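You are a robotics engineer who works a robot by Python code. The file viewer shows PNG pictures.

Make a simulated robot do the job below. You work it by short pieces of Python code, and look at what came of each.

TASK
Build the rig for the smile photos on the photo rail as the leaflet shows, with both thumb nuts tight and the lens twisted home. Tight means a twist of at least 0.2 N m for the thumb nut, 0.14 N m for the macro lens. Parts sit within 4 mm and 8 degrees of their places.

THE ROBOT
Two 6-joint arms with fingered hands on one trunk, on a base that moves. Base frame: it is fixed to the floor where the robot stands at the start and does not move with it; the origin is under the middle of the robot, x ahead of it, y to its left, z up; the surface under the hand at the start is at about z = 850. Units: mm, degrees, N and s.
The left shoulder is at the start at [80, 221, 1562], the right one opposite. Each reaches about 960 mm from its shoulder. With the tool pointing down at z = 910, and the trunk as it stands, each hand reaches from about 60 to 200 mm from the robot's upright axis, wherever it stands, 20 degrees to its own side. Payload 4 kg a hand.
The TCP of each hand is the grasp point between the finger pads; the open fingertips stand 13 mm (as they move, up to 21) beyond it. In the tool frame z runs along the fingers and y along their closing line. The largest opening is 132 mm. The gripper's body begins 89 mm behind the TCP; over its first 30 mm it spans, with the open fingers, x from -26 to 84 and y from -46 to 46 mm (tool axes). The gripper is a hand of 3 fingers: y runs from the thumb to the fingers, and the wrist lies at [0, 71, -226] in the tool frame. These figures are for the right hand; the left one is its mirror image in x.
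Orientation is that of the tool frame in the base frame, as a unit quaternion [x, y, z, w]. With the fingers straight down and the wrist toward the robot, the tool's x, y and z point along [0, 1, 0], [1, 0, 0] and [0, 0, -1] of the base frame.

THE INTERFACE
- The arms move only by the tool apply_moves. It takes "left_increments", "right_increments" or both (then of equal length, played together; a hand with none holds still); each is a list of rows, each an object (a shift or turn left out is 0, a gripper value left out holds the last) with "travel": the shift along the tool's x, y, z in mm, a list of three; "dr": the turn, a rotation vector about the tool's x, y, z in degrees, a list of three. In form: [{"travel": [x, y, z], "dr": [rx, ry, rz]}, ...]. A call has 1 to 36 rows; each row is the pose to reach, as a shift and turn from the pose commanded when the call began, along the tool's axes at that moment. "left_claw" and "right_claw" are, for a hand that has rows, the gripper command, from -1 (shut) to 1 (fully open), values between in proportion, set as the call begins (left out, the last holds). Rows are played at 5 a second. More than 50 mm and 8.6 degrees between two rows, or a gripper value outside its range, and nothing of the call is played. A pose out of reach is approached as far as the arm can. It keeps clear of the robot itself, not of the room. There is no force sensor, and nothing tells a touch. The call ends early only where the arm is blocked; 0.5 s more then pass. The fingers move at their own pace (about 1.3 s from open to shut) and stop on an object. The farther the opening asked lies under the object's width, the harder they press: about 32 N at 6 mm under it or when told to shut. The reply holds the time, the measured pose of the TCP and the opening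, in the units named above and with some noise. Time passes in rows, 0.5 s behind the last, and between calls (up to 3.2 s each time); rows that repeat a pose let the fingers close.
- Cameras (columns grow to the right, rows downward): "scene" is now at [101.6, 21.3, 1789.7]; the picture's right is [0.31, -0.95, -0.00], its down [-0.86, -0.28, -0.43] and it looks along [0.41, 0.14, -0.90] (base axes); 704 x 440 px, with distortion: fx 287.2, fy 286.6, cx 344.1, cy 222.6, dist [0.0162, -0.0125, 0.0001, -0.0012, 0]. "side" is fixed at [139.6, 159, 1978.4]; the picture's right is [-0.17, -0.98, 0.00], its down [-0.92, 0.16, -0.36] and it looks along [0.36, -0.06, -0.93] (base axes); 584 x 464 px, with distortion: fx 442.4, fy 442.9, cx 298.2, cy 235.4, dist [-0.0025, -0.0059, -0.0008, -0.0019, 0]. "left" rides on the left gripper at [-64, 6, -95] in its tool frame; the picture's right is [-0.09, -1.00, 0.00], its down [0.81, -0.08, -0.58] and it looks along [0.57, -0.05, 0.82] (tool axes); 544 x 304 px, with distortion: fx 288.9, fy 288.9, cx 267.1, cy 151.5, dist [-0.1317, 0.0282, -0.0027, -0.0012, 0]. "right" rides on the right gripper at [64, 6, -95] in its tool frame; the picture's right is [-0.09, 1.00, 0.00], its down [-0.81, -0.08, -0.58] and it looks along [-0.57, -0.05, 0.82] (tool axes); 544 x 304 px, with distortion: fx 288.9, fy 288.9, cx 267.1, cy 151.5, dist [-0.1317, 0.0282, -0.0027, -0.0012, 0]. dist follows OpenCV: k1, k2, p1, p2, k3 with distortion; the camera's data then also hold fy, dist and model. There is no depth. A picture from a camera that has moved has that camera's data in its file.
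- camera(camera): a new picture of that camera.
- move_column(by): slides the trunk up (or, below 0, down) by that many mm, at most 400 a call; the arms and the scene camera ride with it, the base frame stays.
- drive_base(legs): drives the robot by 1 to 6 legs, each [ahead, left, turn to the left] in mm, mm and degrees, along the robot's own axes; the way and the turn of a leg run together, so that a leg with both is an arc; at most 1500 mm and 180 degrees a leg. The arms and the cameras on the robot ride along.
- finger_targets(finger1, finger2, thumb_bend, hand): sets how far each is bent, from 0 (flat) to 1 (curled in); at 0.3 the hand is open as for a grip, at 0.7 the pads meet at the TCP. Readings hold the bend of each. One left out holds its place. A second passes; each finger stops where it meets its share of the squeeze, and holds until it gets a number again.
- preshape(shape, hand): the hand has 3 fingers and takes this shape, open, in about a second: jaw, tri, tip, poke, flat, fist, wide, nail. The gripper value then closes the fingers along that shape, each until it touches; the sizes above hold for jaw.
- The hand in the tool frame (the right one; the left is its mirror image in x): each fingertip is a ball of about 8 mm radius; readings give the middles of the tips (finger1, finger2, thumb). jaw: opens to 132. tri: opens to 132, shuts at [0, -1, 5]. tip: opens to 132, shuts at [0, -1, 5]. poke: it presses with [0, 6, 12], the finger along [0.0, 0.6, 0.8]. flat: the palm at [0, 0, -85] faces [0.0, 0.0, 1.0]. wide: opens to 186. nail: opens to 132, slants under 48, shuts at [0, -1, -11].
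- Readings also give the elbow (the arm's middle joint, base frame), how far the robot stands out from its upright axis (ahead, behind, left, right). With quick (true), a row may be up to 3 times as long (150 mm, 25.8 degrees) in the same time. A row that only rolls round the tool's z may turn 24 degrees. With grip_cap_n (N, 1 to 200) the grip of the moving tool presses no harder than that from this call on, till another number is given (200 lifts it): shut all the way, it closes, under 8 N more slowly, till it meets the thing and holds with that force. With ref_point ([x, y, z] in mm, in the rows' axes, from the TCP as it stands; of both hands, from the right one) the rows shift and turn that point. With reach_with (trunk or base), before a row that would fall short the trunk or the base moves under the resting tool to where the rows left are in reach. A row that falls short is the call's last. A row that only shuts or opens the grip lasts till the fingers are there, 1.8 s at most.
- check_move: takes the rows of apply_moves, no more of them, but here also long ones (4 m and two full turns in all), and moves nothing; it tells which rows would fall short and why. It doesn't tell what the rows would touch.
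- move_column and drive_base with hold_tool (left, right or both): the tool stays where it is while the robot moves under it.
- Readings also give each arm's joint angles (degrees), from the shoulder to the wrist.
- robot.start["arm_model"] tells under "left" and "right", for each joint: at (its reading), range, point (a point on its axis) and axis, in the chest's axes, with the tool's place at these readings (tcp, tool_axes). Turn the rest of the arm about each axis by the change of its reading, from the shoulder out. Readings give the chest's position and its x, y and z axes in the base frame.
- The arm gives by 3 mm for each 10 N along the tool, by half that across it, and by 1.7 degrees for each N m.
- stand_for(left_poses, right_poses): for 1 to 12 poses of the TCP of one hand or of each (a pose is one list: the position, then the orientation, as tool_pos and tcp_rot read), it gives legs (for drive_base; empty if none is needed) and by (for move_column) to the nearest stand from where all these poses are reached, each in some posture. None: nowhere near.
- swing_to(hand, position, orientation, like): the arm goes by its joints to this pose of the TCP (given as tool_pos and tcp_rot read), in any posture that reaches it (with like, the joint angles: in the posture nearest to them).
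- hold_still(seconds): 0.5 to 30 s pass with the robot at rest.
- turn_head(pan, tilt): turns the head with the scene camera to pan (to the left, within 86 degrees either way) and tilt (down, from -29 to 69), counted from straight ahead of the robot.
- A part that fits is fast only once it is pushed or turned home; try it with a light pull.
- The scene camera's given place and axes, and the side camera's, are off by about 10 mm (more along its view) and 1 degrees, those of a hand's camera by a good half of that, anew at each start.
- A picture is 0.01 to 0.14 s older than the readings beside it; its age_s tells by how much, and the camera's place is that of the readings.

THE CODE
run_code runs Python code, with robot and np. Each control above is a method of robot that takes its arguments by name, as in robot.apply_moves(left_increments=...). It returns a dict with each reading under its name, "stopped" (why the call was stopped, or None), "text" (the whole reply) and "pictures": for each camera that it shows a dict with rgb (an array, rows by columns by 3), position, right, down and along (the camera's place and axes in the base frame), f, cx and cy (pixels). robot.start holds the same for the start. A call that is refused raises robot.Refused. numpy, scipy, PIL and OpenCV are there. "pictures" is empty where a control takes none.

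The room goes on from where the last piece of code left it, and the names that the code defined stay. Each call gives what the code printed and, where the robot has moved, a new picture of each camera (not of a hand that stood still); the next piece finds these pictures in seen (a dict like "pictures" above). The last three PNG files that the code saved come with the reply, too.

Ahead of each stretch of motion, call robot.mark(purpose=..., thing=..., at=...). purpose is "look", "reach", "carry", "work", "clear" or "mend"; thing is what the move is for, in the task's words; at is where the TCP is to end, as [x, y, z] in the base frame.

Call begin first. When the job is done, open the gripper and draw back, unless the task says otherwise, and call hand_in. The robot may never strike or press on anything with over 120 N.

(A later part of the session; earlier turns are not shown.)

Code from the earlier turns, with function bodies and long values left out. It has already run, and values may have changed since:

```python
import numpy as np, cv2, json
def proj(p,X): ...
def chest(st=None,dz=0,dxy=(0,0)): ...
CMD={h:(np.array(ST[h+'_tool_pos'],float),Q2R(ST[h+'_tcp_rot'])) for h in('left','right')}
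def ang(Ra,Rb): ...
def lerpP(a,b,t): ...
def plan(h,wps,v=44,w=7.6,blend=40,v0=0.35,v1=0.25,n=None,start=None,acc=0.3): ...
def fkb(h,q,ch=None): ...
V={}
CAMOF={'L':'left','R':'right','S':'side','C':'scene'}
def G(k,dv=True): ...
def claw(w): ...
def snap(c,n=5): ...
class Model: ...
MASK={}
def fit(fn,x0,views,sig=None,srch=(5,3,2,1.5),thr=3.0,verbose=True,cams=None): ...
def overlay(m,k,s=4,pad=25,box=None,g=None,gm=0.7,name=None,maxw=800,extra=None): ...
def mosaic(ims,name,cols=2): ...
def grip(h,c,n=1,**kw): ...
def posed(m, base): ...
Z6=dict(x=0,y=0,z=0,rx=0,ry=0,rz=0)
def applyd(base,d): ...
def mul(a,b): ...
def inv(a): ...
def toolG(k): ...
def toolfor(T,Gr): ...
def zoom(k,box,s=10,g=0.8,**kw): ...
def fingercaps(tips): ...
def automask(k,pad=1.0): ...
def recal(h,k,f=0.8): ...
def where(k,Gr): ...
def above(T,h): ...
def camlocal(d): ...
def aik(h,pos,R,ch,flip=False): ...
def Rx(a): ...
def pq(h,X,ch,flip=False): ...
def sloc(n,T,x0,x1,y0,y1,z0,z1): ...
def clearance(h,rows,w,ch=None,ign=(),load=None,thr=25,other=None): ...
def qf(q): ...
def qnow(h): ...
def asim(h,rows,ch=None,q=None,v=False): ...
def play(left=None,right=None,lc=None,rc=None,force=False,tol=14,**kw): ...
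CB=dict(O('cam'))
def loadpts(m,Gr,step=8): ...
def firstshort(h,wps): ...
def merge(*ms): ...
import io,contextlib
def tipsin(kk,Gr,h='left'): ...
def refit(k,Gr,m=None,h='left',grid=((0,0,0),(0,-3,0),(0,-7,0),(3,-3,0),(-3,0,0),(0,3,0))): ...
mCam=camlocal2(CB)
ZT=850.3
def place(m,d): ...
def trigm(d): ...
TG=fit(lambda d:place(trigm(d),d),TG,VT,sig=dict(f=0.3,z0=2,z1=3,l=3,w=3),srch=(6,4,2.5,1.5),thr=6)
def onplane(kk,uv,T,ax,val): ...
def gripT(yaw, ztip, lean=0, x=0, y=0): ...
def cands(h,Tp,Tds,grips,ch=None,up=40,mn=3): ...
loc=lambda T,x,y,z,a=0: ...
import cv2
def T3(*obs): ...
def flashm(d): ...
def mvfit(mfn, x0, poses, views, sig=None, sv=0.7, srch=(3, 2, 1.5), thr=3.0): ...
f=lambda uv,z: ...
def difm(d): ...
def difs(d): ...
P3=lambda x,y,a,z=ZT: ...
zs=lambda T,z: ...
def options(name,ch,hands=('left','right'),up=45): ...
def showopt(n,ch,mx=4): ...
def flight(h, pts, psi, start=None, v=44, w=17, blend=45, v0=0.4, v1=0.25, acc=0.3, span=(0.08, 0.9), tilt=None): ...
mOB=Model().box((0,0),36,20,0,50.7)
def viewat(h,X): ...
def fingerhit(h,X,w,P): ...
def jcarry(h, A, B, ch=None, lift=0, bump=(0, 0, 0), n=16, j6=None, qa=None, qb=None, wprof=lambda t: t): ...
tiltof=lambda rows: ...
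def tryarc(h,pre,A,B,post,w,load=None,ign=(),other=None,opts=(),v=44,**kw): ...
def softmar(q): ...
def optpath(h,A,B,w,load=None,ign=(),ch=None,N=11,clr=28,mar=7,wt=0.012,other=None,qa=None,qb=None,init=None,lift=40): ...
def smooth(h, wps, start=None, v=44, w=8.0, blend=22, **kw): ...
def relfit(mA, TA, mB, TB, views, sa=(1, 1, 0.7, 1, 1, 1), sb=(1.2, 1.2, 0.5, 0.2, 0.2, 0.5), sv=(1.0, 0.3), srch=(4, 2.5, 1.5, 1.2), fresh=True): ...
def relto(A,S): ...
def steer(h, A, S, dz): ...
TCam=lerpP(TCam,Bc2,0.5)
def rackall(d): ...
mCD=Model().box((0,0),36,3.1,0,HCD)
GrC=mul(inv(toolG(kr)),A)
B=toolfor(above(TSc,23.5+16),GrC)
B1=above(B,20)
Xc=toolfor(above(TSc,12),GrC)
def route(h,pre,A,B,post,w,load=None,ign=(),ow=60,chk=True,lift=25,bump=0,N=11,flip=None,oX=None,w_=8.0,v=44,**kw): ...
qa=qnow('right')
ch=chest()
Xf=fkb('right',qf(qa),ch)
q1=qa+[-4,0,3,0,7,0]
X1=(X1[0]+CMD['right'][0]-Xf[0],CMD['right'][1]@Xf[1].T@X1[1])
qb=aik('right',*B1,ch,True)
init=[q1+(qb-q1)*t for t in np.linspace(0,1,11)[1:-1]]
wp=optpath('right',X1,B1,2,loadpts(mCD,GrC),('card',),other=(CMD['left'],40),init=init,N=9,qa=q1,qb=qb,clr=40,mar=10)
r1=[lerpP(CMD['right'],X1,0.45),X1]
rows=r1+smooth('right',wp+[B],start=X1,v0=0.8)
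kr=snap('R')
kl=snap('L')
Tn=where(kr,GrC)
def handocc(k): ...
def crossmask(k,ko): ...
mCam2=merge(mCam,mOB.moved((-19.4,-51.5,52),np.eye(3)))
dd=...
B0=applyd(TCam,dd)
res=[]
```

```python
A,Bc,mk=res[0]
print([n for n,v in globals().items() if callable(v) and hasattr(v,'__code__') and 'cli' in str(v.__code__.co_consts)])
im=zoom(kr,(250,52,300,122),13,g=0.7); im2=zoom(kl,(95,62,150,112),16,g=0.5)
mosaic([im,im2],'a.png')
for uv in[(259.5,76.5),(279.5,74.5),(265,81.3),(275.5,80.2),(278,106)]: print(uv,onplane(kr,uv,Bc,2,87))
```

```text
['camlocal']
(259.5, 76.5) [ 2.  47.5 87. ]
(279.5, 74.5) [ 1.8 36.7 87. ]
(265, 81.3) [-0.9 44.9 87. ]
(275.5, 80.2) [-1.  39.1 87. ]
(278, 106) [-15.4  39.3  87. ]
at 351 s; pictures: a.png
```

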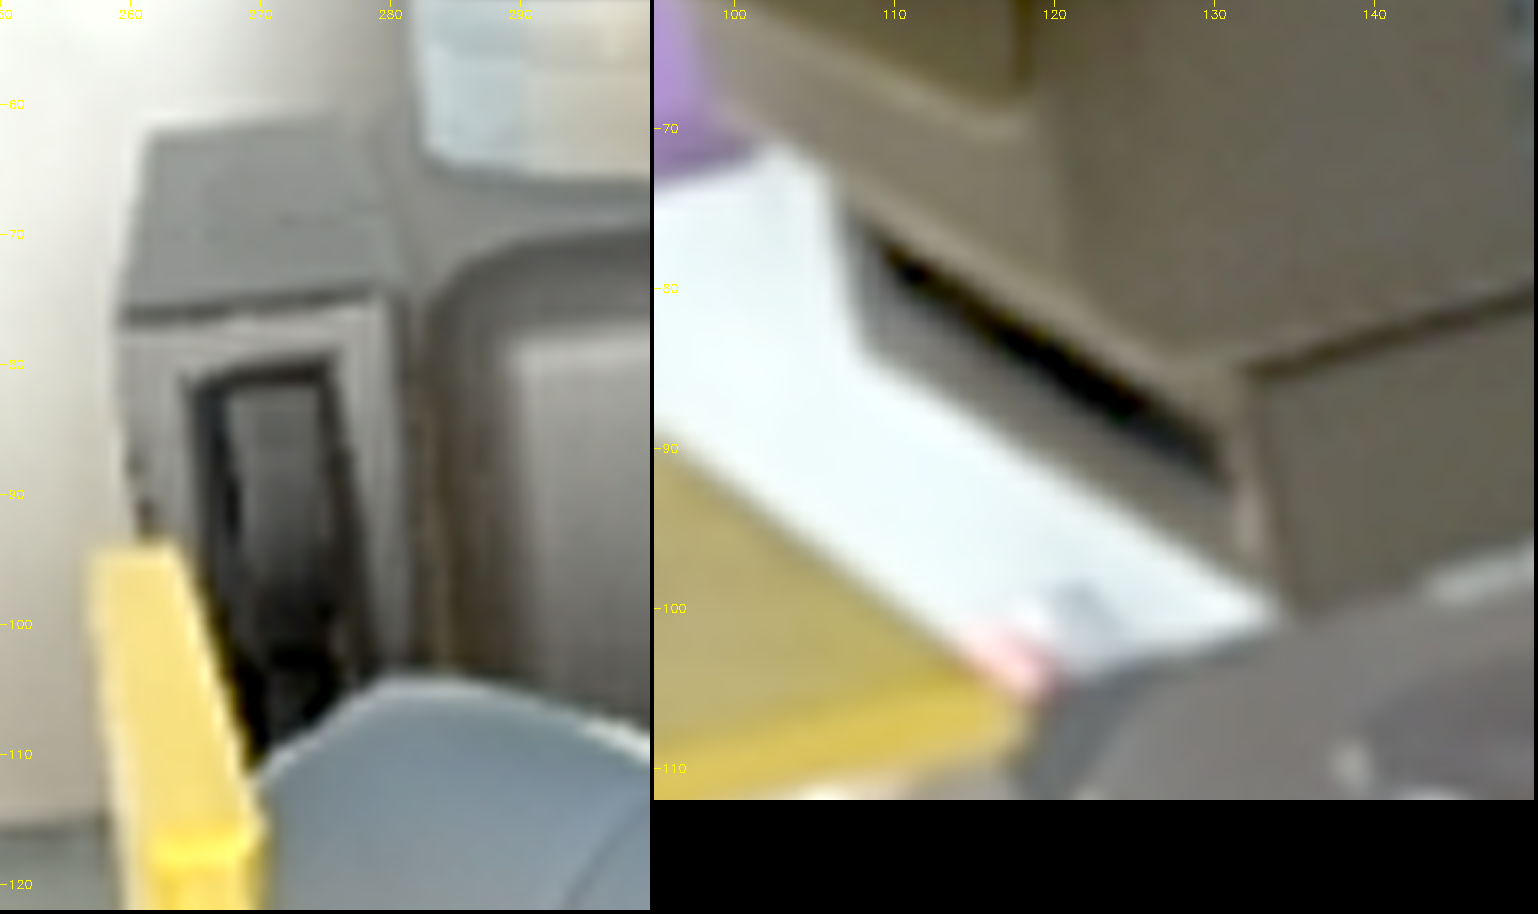

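```python
CB2={**CB,'cl':43.2,'cli':37.6,'cwi':5.0,'c0':36.8,'c1':47.3}
mCam=camlocal(CB2)
mCam2=merge(mCam,mOB.moved((-19.4,-51.5,52),np.eye(3))); mCam2.ocyl.append((np.array([11.5,0,53.6]),np.array([106,0,53.6]),31.5))
A,Bc,mk=relfit(mCD,A,mCam2,Bc,[kr,kl],sa=(1.2,1.2,1,2,2,1.5),sb=(1.2,1.2,0.8,0.3,0.3,0.5),sv=(1.5,0.4),fresh=False,srch=(2.5,1.5,1.2)); S_=loc(Bc,-19.4,42.05,63.5,180); relto(A,S_)
GrC=mul(inv(toolG(kr)),A); print(tipsin(kr,GrC,'right'))
Xa=steer('right',A,S_,23.5+10); X=steer('right',A,S_,23.5+2.5)
play(right=plan('right',[Xa,X],v=6,w=2,v0=0.6,v1=0.5,blend=3))
kr=snap('R'); kl=snap('L'); automask(kr,-1.5); automask(kl,0.3); crossmask(kl,kr)
A,Bc,mk=relfit(mCD,mul(toolG(kr),GrC),mCam2,Bc,[kr,kl],sa=(.3,.3,.3,.5,.5,.5),sb=(1.2,1.2,0.8,0.3,0.3,0.4),sv=(1.5,0.4),fresh=False); S_=loc(Bc,-19.4,42.05,63.5,180); relto(A,S_)
mosaic([overlay(mk(k),k,s=7,box=b,maxw=900) for k,b in((kr,(230,60,350,210)),(kl,(40,10,160,130)))],'a.png',3)
```

```text
ax=0.09(0.17) bx=0.23(0.24) ay=-0.23(0.43) by=-0.02(0.19) az=0.22(0.43) bz=0.27(0.21) arx=-0.20(0.68) brx=0.01(0.12) ary=-0.14(0.29) bry=-0.07(0.13) arz=-0.06(0.28) brz=-0.05(0.08) | n {'R103': (499, 514), 'L48': (163, 164)} med 0.30
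  part in place frame [ 3.17 -6.08 36.42] [-0.59  1.   -4.14]
[[-12.2   7.2  38.1]
 [ 10.2   7.3  33.6]
 [ -1.   -6.9  36.4]]
t 352.6
 right pos [ 448.1  357.7 1047.2] err [ 4.47  1.69 -3.7 ] rot err [ 0.04  0.01 -0.39] psi -168.2 w 0.5 q [-42.  21.  89. 145.  98.  48.]
R104 tool [ 447.65  358.04 1047.56] -cmd [ 4.02  2.03 -3.35] [ 0.02 -0.02 -0.41]
L49 tool [ 384.17  510.56 1019.34] -cmd [-0.83  1.46  0.24] [-0.08  0.02 -0.02]
ax=-0.07(0.12) bx=-0.75(0.24) ay=-0.17(0.23) by=-0.85(0.18) az=-0.06(0.25) bz=-0.66(0.18) arx=0.17(0.36) brx=0.07(0.12) ary=0.58(0.21) bry=-0.06(0.15) arz=-0.03(0.25) brz=0.03(0.08) | n {'R104': (505, 519), 'L49': (140, 143)} med 0.31
  part in place frame [-1.09 -0.86 25.81] [-0.1  -0.52  0.72]
at 353 s; pictures: scene, right, side, a.png
```

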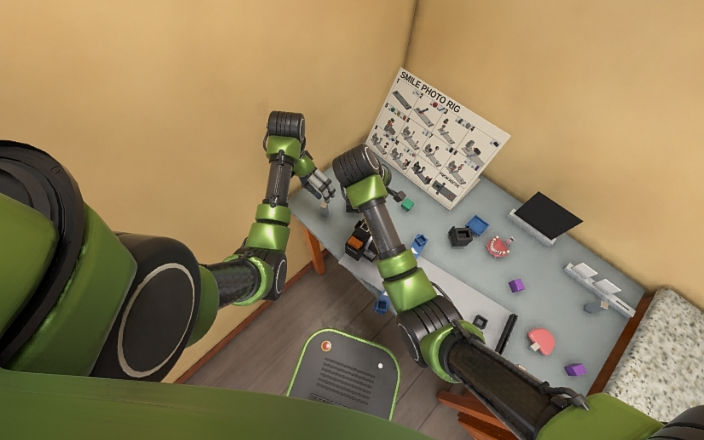

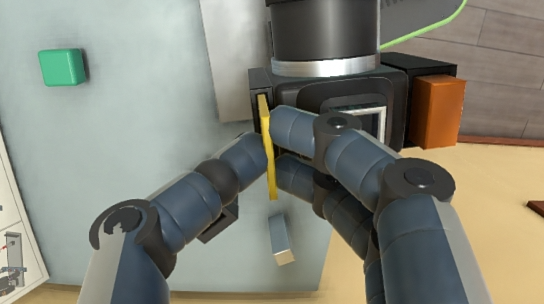

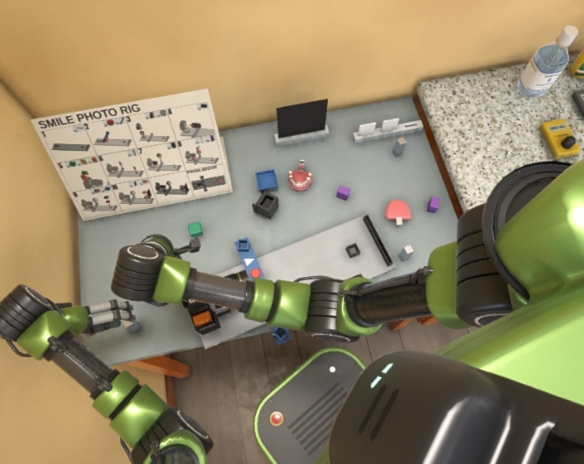

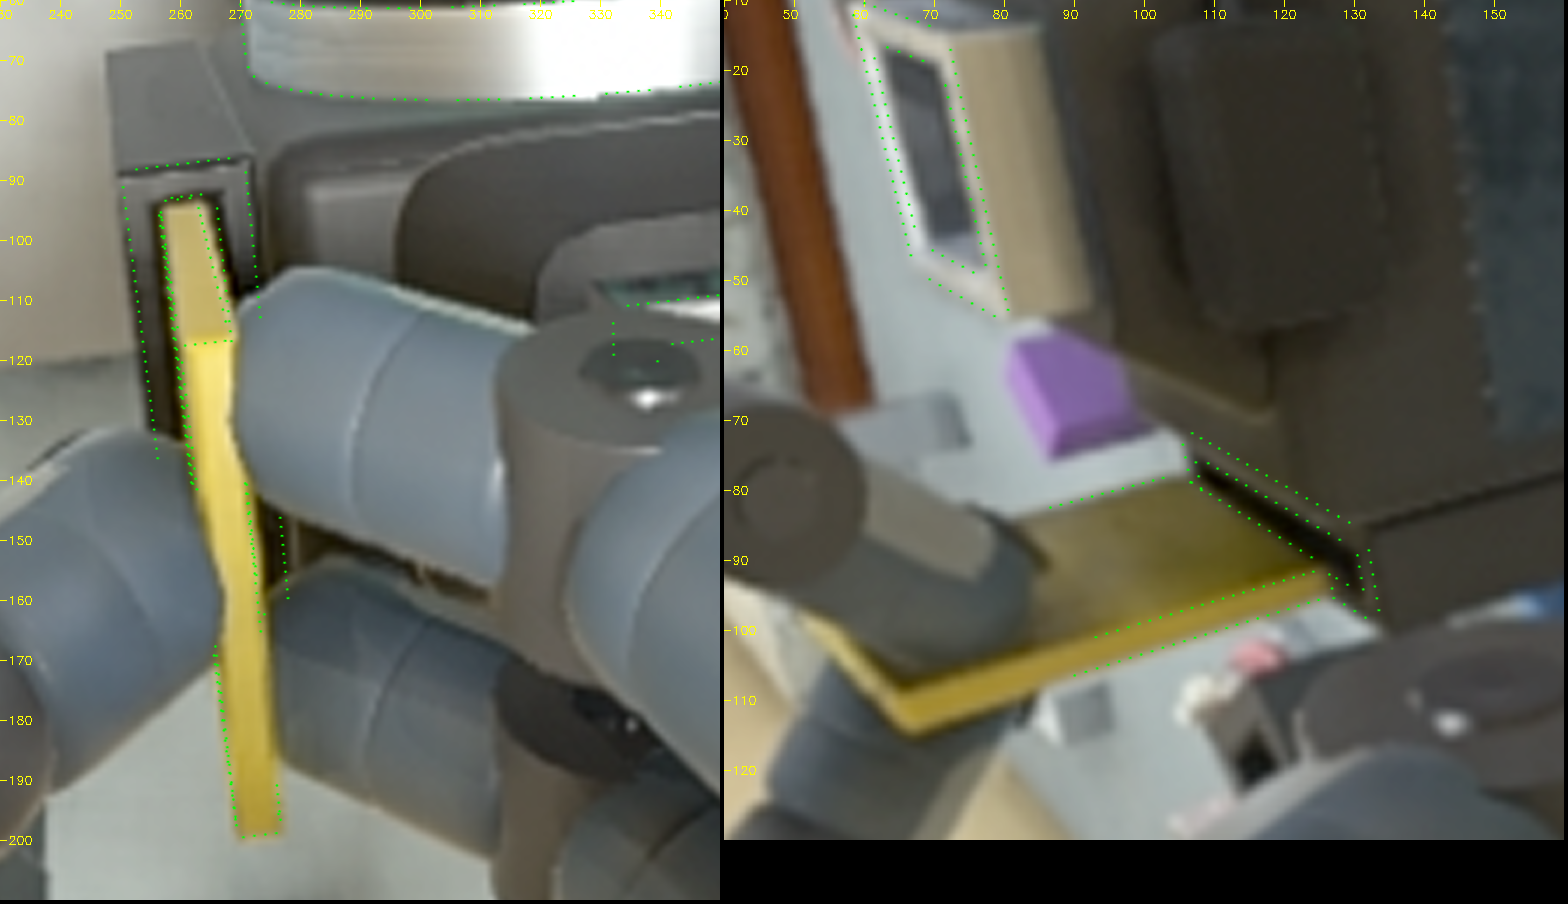

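```python
GrC=mul(inv(toolG(kr)),A)
S2=loc(S_,-0.5,-0.3,0)
for dz in(8,11,14):
    X=toolfor(above(loc(TCam,-19.4,42,63.5,180),dz),GrC)
    for w in(0,10): print(dz,w,end=''); clearance('right',[X],w,thr=10)
```

```text
8 0  right clear: shoe 2 (tip@0), hump 3 (tip@0), shoulder 6 (tip@0), cam 10 (tip@0)
8 10  right clear: shoe -1 (tip@0), hump -0 (tip@0), shoulder 6 (tip@0), eye 9 (tip@0)
11 0  right clear: shoe 4 (tip@0), hump 5 (tip@0), shoulder 9 (tip@0)
11 10  right clear: shoe 1 (tip@0), hump 2 (tip@0), shoulder 9 (tip@0)
14 0  right clear: shoe 6 (tip@0), hump 7 (tip@0)
14 10  right clear: shoe 3 (tip@0), hump 4 (tip@0)
at 353 s; pictures: none, as the robot has not moved
```

```python
Xa=steer('right',A,S2,25.3); Xb=steer('right',A,S2,11.5)
play(right=[Xa]+plan('right',[Xb],start=Xa,v=4.5,v0=0.6,v1=0.7))
kr=snap('R'); kl=snap('L'); automask(kr,-1.5); automask(kl,0.3); crossmask(kl,kr)
A,Bc,mk=relfit(mCD,mul(toolG(kr),GrC),mCam2,Bc,[kr,kl],sa=(.6,.6,1.5,1.5,1.5,1),sb=(1.2,1.2,0.8,0.3,0.3,0.4),sv=(1.5,0.4),fresh=False); S_=loc(Bc,-19.4,42.05,63.5,180); relto(A,S_)
mosaic([overlay(mk(k),k,s=6,box=b,maxw=900) for k,b in((kr,(230,60,350,210)),(kl,(40,10,160,130)))],'a.png',3)
```

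```text
t 354.3
 right pos [ 446.9  357.5 1033.2] err [ 4.52  0.76 -3.35] rot err [ 0.24 -0.04  0.02] psi -167.7 w 1.1 q [-43.  20.  88. 145.  96.  49.]
R105 tool [ 446.35  358.04 1033.66] -cmd [ 3.97  1.3  -2.89] [ 0.29  0.02 -0.01]
L50 tool [ 384.12  510.61 1019.35] -cmd [-0.88  1.51  0.25] [-0.08  0.01 -0.02]
ax=0.01(0.29) bx=0.20(0.24) ay=-0.13(0.49) by=0.13(0.17) az=0.96(1.01) bz=-0.48(0.17) arx=0.50(0.69) brx=0.09(0.11) ary=0.46(0.43) bry=0.03(0.14) arz=-0.16(0.27) brz=-0.26(0.07) | n {'R105': (464, 492), 'L50': (104, 108)} med 0.29
  part in place frame [-0.86  0.26 13.32] [ 0.49 -0.77  0.31]
at 354 s; pictures: scene, right, side, a.png
```

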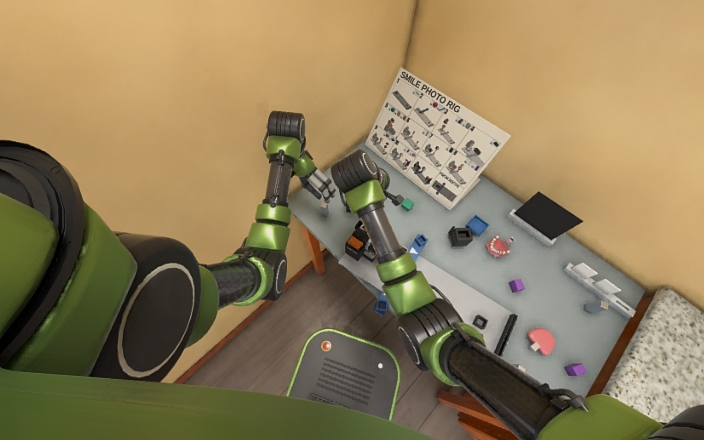

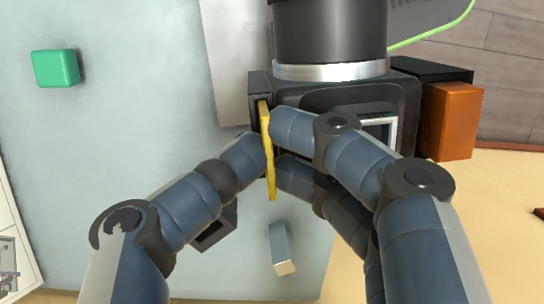

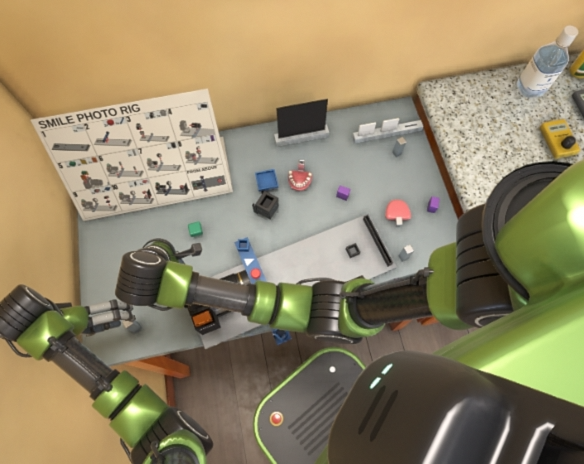

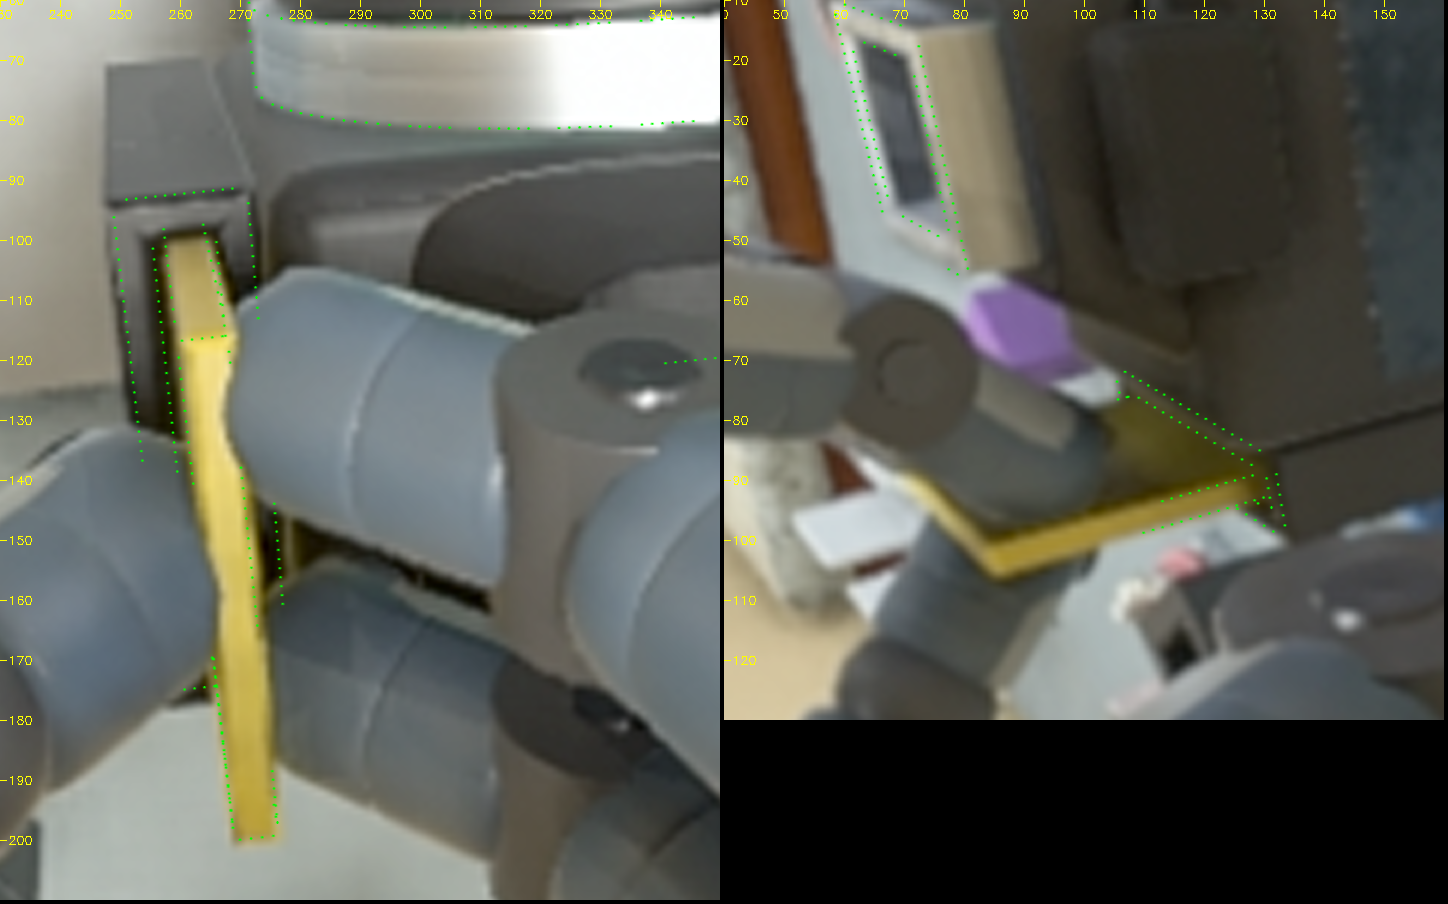

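```python
robot.mark(purpose='clear',thing='yellow card',at=(CMD['right'][0]+[0,0,30]).round().tolist())
grip('right',claw(11))
kr=snap('R'); kl=snap('L'); automask(kr,-1); automask(kl,0.3); crossmask(kl,kr)
for dz in(0,4):
    A2,Bc2,mk=relfit(mCD,above(S_,dz),mCam2,Bc,[kr,kl],sa=(.4,.4,3,1,1,.7),sb=(1.2,1.2,0.8,0.3,0.3,0.4),sv=(1.5,0.4),fresh=False); relto(A2,loc(Bc2,-19.4,42.05,63.5,180))
mosaic([overlay(mk(k),k,s=6,box=b,maxw=900) for k,b in((kr,(230,60,350,210)),(kl,(40,10,160,130)))],'a.png',3)
```

```text
t 355.5
 right pos [ 446.9  357.  1033. ] err [ 4.52  0.26 -3.55] rot err [ 0.24 -0.04  0.02] psi -167.7 w 11.1 q [-43.  20.  88. 145.  96.  48.]
  tips [[12.1, 12.8, 5.5], [-11.4, 13.2, 4.8], [1.1, -14.4, 3.8]] [0.67, 0.67, 0.67]
R106 tool [ 446.34  357.52 1033.42] -cmd [ 3.96  0.77 -3.12] [ 0.23  0.02 -0.01]
L51 tool [ 384.16  510.55 1019.34] -cmd [-0.84  1.45  0.24] [-0.09  0.02 -0.02]
ax=0.02(0.31) bx=0.04(0.25) ay=-0.03(0.36) by=0.11(0.17) az=2.05(1.34) bz=0.11(0.16) arx=-0.21(0.62) brx=-0.09(0.11) ary=-0.10(0.46) bry=-0.05(0.16) arz=0.14(0.34) brz=0.05(0.07) | n {'R106': (500, 516), 'L51': (98, 100)} med 0.28
  part in place frame [-0.27  0.    1.95] [ 0.09  0.13 -0.03]
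ax=0.04(0.28) bx=0.03(0.25) ay=-0.18(0.35) by=0.11(0.17) az=1.94(0.65) bz=0.10(0.15) arx=0.62(0.53) brx=-0.09(0.11) ary=0.28(0.40) bry=-0.04(0.16) arz=0.09(0.30) brz=0.05(0.07) | n {'R106': (503, 522), 'L51': (103, 103)} med 0.28
  part in place frame [-0.43 -0.    5.86] [ 0.05 -0.77  0.16]
at 356 s; pictures: scene, right, side, a.png
```

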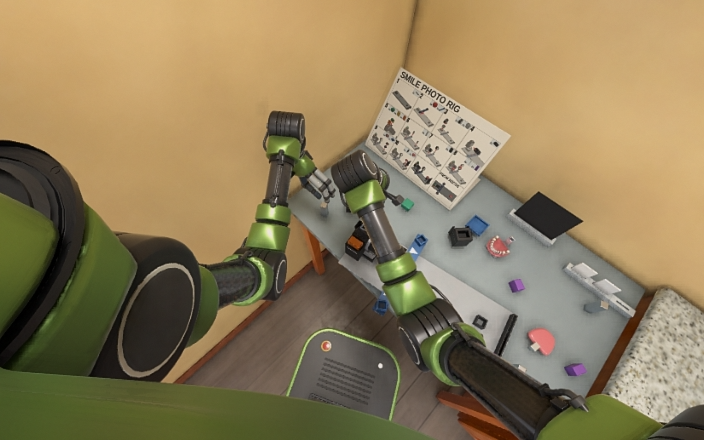

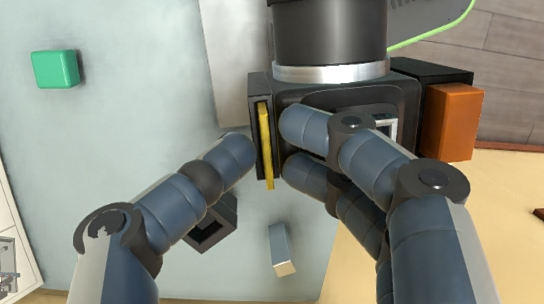

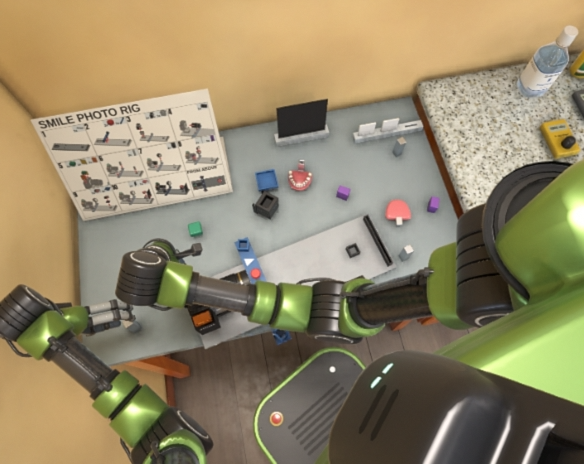

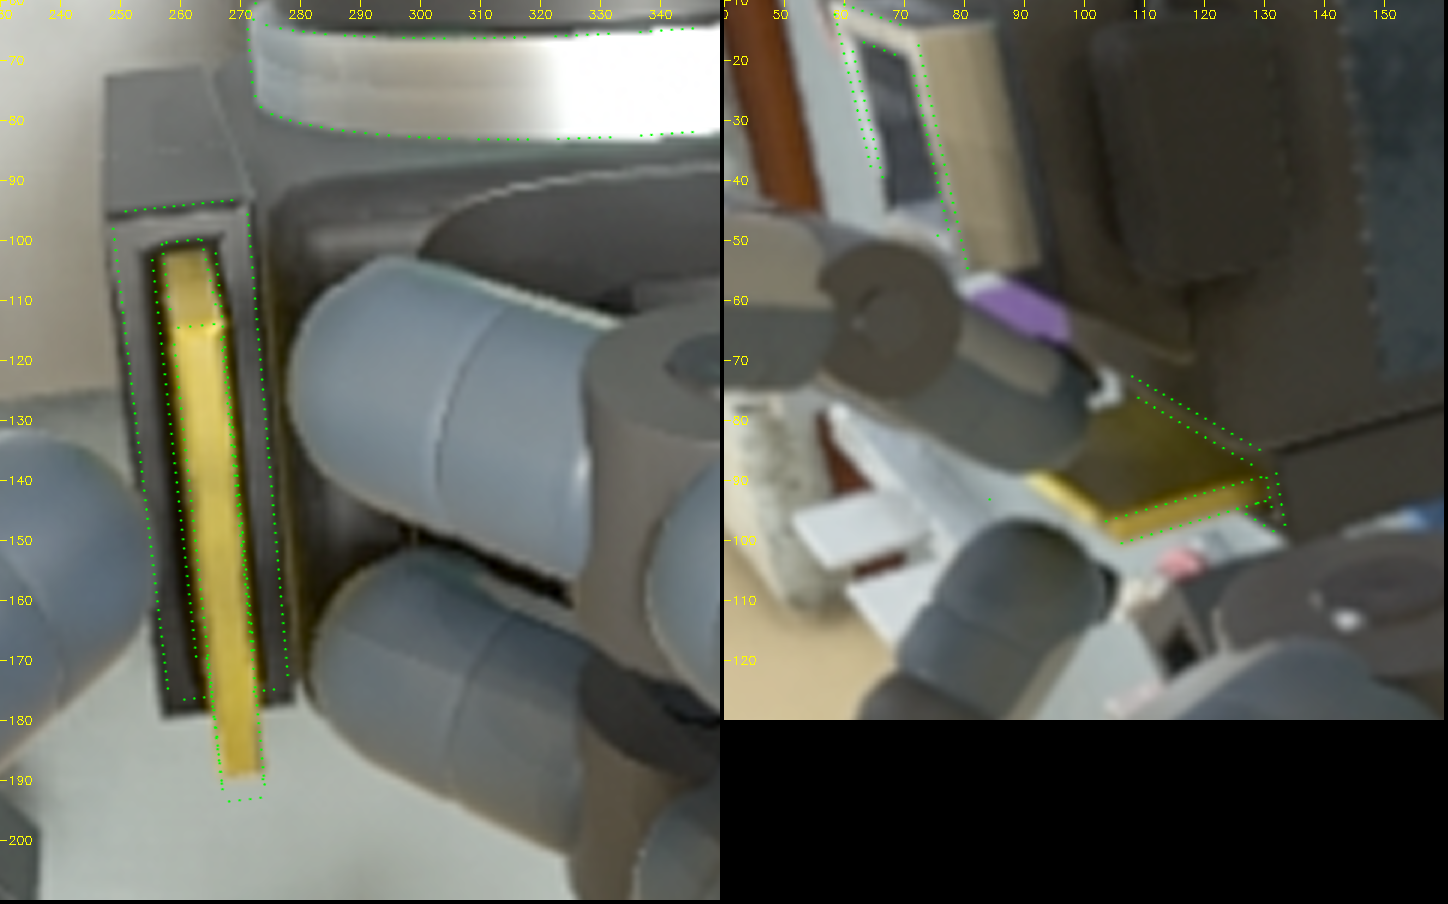

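```python
recal('right',kr,0.9)
sloc('card',loc(TCam,-19.4,42,63.5),-18,18,-2,2,0,42)
mTG=trigm({**TG,'l':32.8,'w':32.8})
dT=fit(lambda d:place(mTG,d),dict(x=TG['x'],y=TG['y'],a=TG['a']),[kr],srch=(5,3,1.5)); TTG=P3(**dT)
Gtg=gripT(180,21.5); Xg=mul(TTG,Gtg); Xh=above(Xg,55)
print(pq('right',Xg,chest(),True),pq('right',Xh,chest(),True)); clearance('right',[Xg],50,thr=30)
rows=route('right',[],above(CMD['right'],15),above(Xh,15),[Xh],11,clr=30,ow=40,N=7,lift=50)
overlay(place(mTG,dT),kr,s=8,name='a.png');
```

```text
x=632.91(0.26) y=362.65(0.19) a=6.10(1.07) | n {'R106': (57, 57)} med 0.32
[-24, 34, 38, 141, 50, 67] m22 [-24, 30, 55, 147, 60, 58] m17
  right clear: trigger 8 (tip@0), table 12 (tip@0)
  right 9 rows, min margin 17 at 5, max dq 7, end [-24.  30.  55. 147.  60.  58.]
  tilt 11 [[447, 358, 1046], [529, 365, 1023], [619, 364, 956]]
  right clear: shoe 10 (tip@0), hump 12 (tip@0), card 12 (tip@0), eye 22 (tip@0), shoulder 23 (tip@0), cam 27 (tip@0), ARM 76 (wrist/fore@0)
   (None, '')
at 356 s; pictures: scene, side, a.png
```

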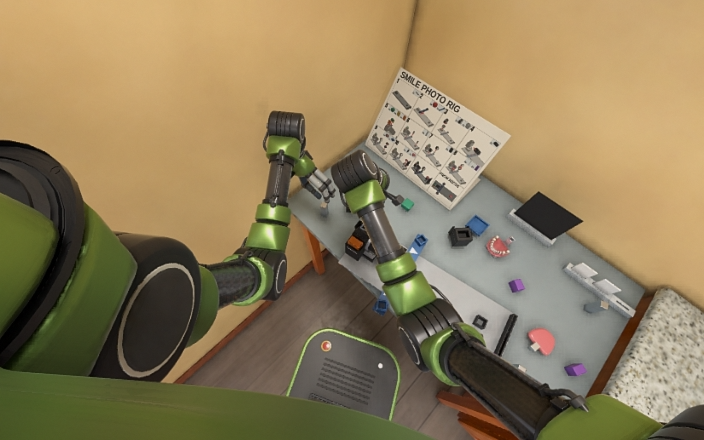

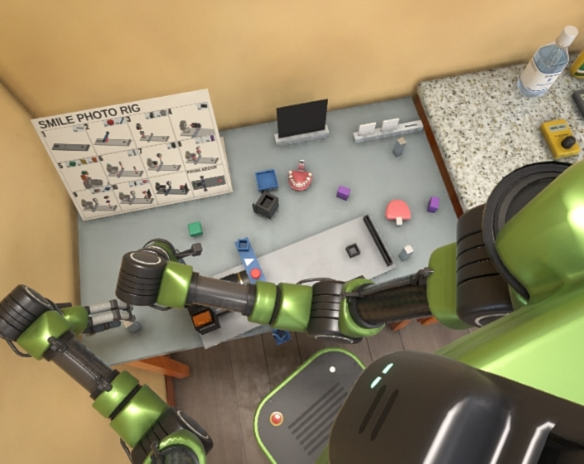

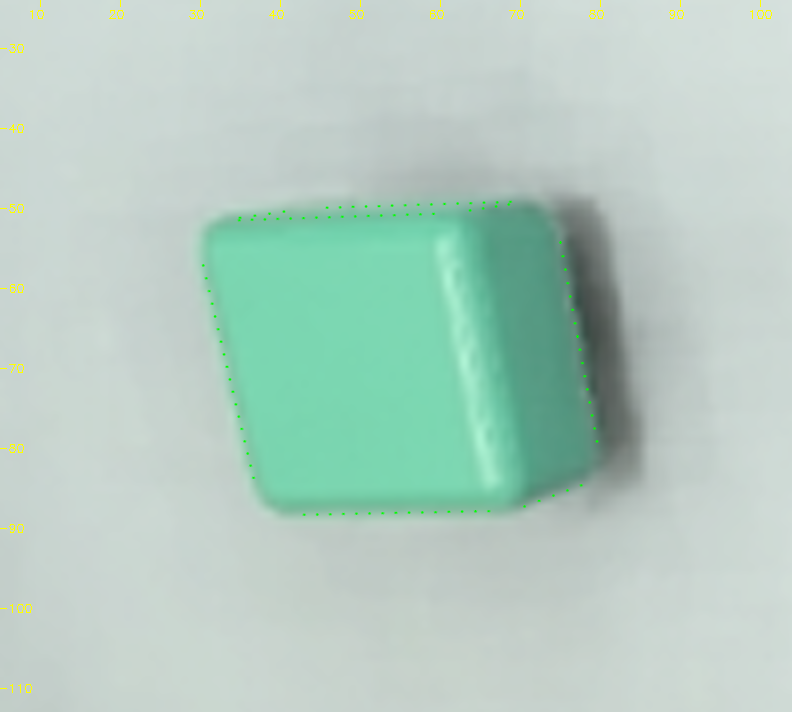

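```python
robot.mark(purpose='reach',thing='green trigger',at=Xg[0].round().tolist())
play(right=rows)
kr=snap('R'); kl=snap('L'); automask(kr,0.3); automask(kl,0.3)
dT=fit(lambda d:place(mTG,d),dT,[kr],srch=(6,3,1.5)); 
A2,Bc2,mk=relfit(mCD,loc(TCam,-19.4,42.05,63.5,180),mCam2,TCam,[kl],sa=(.3,.3,3,1,1,.7),sb=(1.2,1.2,0.8,0.3,0.3,0.4),fresh=False); relto(A2,loc(Bc2,-19.4,42.05,63.5,180))
mosaic([overlay(place(mTG,dT),kr,s=7),overlay(mk(kl),kl,s=6,box=(40,10,160,130))],'a.png')
```

```text
t 357.8
 right pos [634.8 359.7 931. ] err [ 1.89 -2.95 -0.3 ] rot err [-0.32 -0.02 -0.35] psi -174.2 w 11.5 q [-24.  29.  57. 147.  62.  58.]
R107 tool [634.51 360.33 931.16] -cmd [ 1.6  -2.33 -0.14] [-0.28  0.05 -0.41]
L52 tool [ 384.17  510.32 1019.44] -cmd [-0.83  1.22  0.34] [-0.07  0.02 -0.02]
x=633.24(0.13) y=361.83(0.13) a=5.36(0.72) | n {'R107': (57, 57)} med 0.19
ax=-0.06(0.27) bx=0.57(0.59) ay=-0.04(0.29) by=-0.27(0.94) az=1.33(0.40) bz=0.37(0.34) arx=0.16(0.73) brx=0.07(0.24) ary=-0.44(0.67) bry=-0.20(0.21) arz=0.10(0.43) brz=-0.15(0.37) | n {'L52': (127, 138)} med 0.31
  part in place frame [0.49 0.38 0.8 ] [ 0.25 -0.02 -0.26]
at 358 s; pictures: scene, right, side, a.png
```

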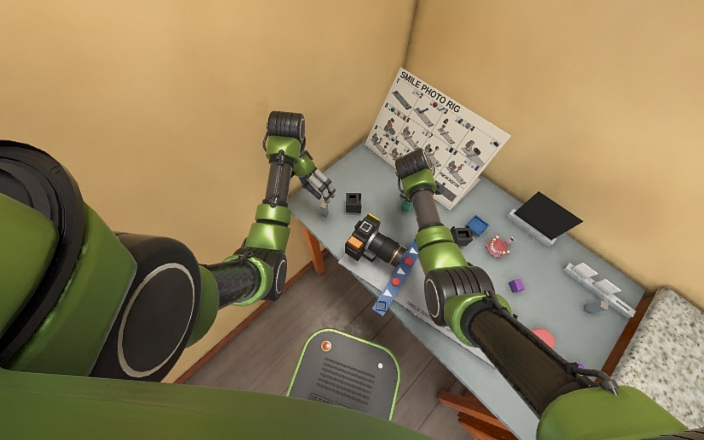

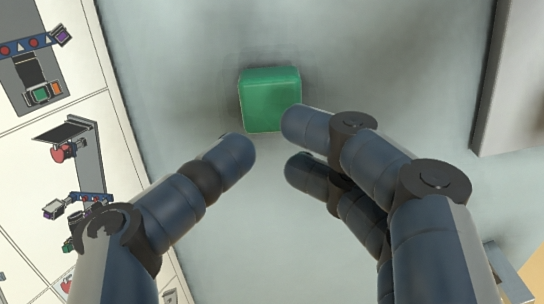

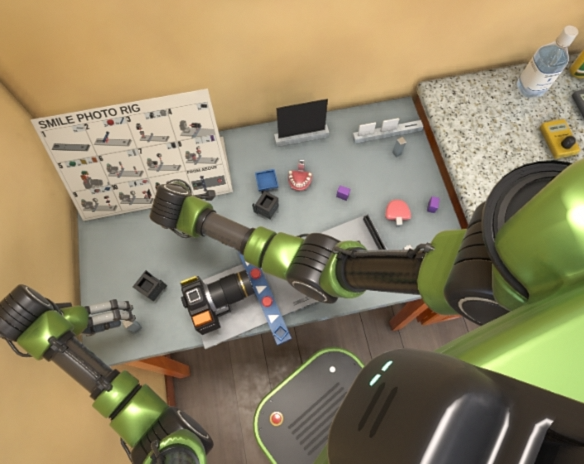

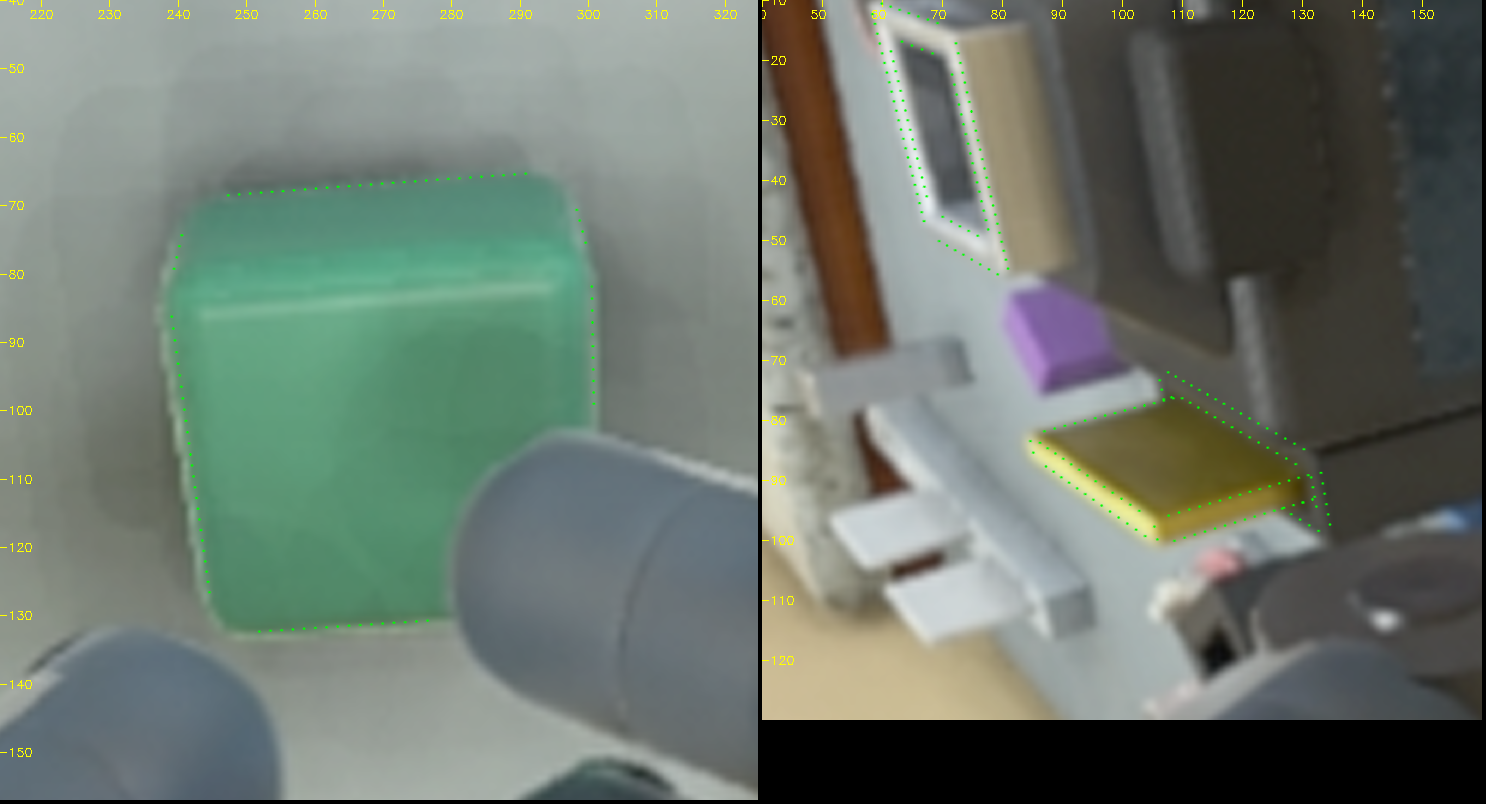

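```python
def godown(h,Xg,w,mid=25,v=18):
    rows=plan(h,[above(Xg,mid),Xg],v=v,w=4,blend=12,v0=0.35,v1=0.25); return play(**{h:rows,h[0]+'c':claw(w)})
TTG=P3(dT['x'],dT['y'],5.8); recal('right',kr,0.9); Xg=mul(TTG,Gtg)
godown('right',Xg,46)
kr=snap('R'); automask(kr,0.3)
dT=fit(lambda d:place(mTG,d),{**dT,'z':ZT},[kr],srch=(5,3,1.5),sig=dict(z=0.7)); TTG=P3(**dT)
print(tipsin(kr,mul(inv(toolG(kr)),TTG),'right'))
overlay(place(mTG,dT),kr,s=6,name='a.png');
```

```text
t 359.3
 right pos [631.7 363.4 876.7] err [-1.54  1.57  0.4 ] rot err [-0.07 -0.25 -0.05] psi -174.2 w 46.7 q [-24.  33.  41. 142.  52.  67.]
R108 tool [632.2  363.89 876.15] -cmd [-1.03  2.06 -0.15] [-0.15 -0.08 -0.07]
x=633.21(0.07) y=362.10(0.16) a=5.51(0.40) z=851.40(0.23) | n {'R108': (102, 102)} med 0.16
[[-31.8 -10.4  19.9]
 [-31.9  13.3  19.1]
 [ 31.3   2.   20.8]]
at 359 s; pictures: scene, right, side, a.png
```

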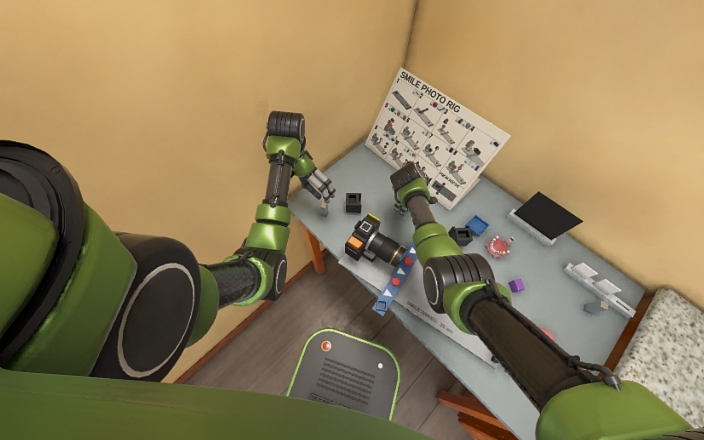

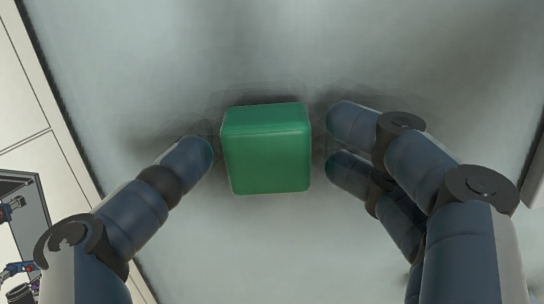

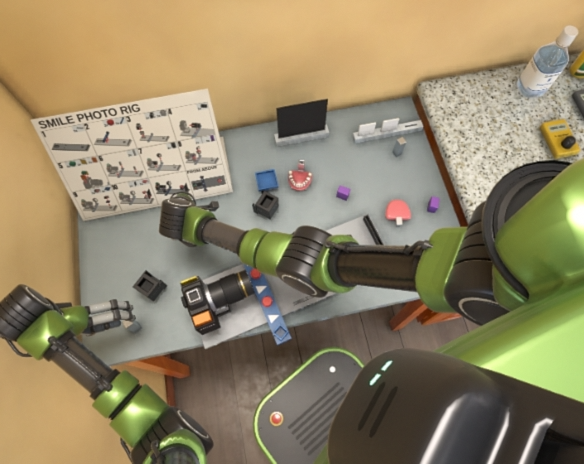

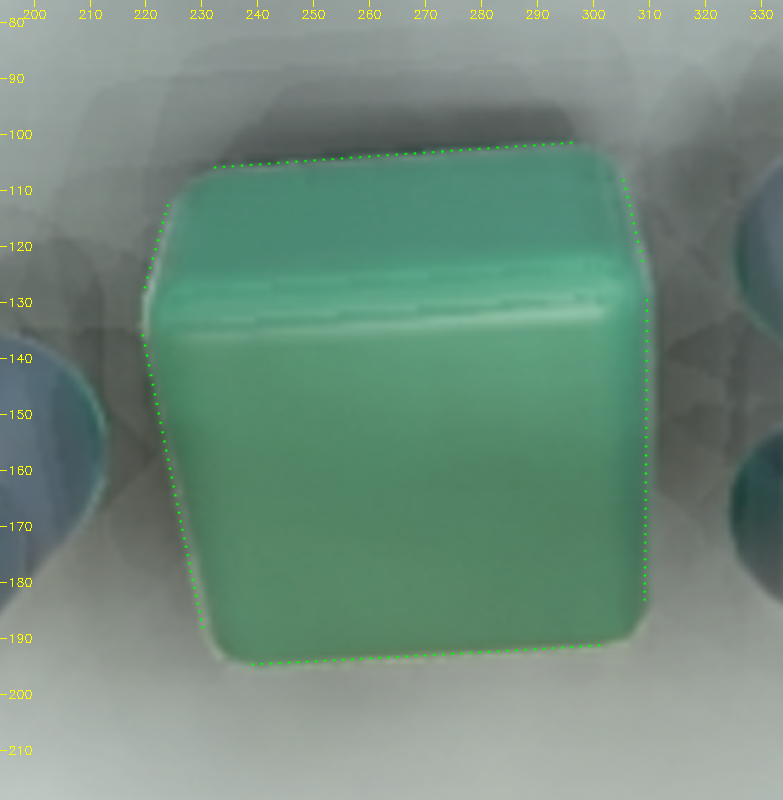

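```python
Xn=(CMD['right'][0]+TTG[1]@[0.2,-1.4,0.8],CMD['right'][1])
play(right=[Xn]); grip('right',-1,grip_cap_n=16)
kr=snap('R')
mTG=trigm({**TG,'l':33.2,'w':33.2})
GrT=refit(kr,mul(inv(toolG(kr)),above(TTG,-0.6)),mTG,'right',grid=((0,0,0),(2,0,0),(-2,0,0),(0,2,0),(0,-2,0)))
Tn=where(kr,GrT); print(tipsin(kr,GrT,'right'))
overlay(mTG.moved(*Tn),kr+'h',s=6,pad=30,name='a.png');
```

```text
t 359.6
 right pos [631.6 363.3 876.9] err [-1.97  2.85 -0.2 ] rot err [-0.07 -0.25 -0.05] psi -174.2 w 46.7 q [-24.  33.  41. 142.  52.  67.]
t 361.1
 right pos [632.3 360.9 877.4] err [-1.27  0.45  0.3 ] rot err [-0.07 -0.25 -0.05] psi -174.2 w 30.8 q [-24.  32.  42. 142.  52.  66.]
  tips [[11.8, 23.5, 3.9], [-11.5, 24.3, 5.0], [0.7, -22.8, 3.2]] [0.61, 0.6, 0.61]
R109 tool [632.74 361.4  877.69] -cmd [-0.84  0.94  0.59] [-0.1  -0.26 -0.03]
score 0.94
x=-0.03(0.47) y=-0.04(0.69) z=0.02(0.33) rx=-0.07(1.79) ry=0.07(1.09) rz=0.07(0.71) | n {'R109h': (66, 66)} med 0.14
  part [631.89 361.94 851.35] [ 8.   -0.48  1.97]
[[-23.  -10.8  22.9]
 [-22.9  12.5  21. ]
 [ 23.7  -1.4  23.1]]
at 361 s; pictures: scene, right, side, a.png
```

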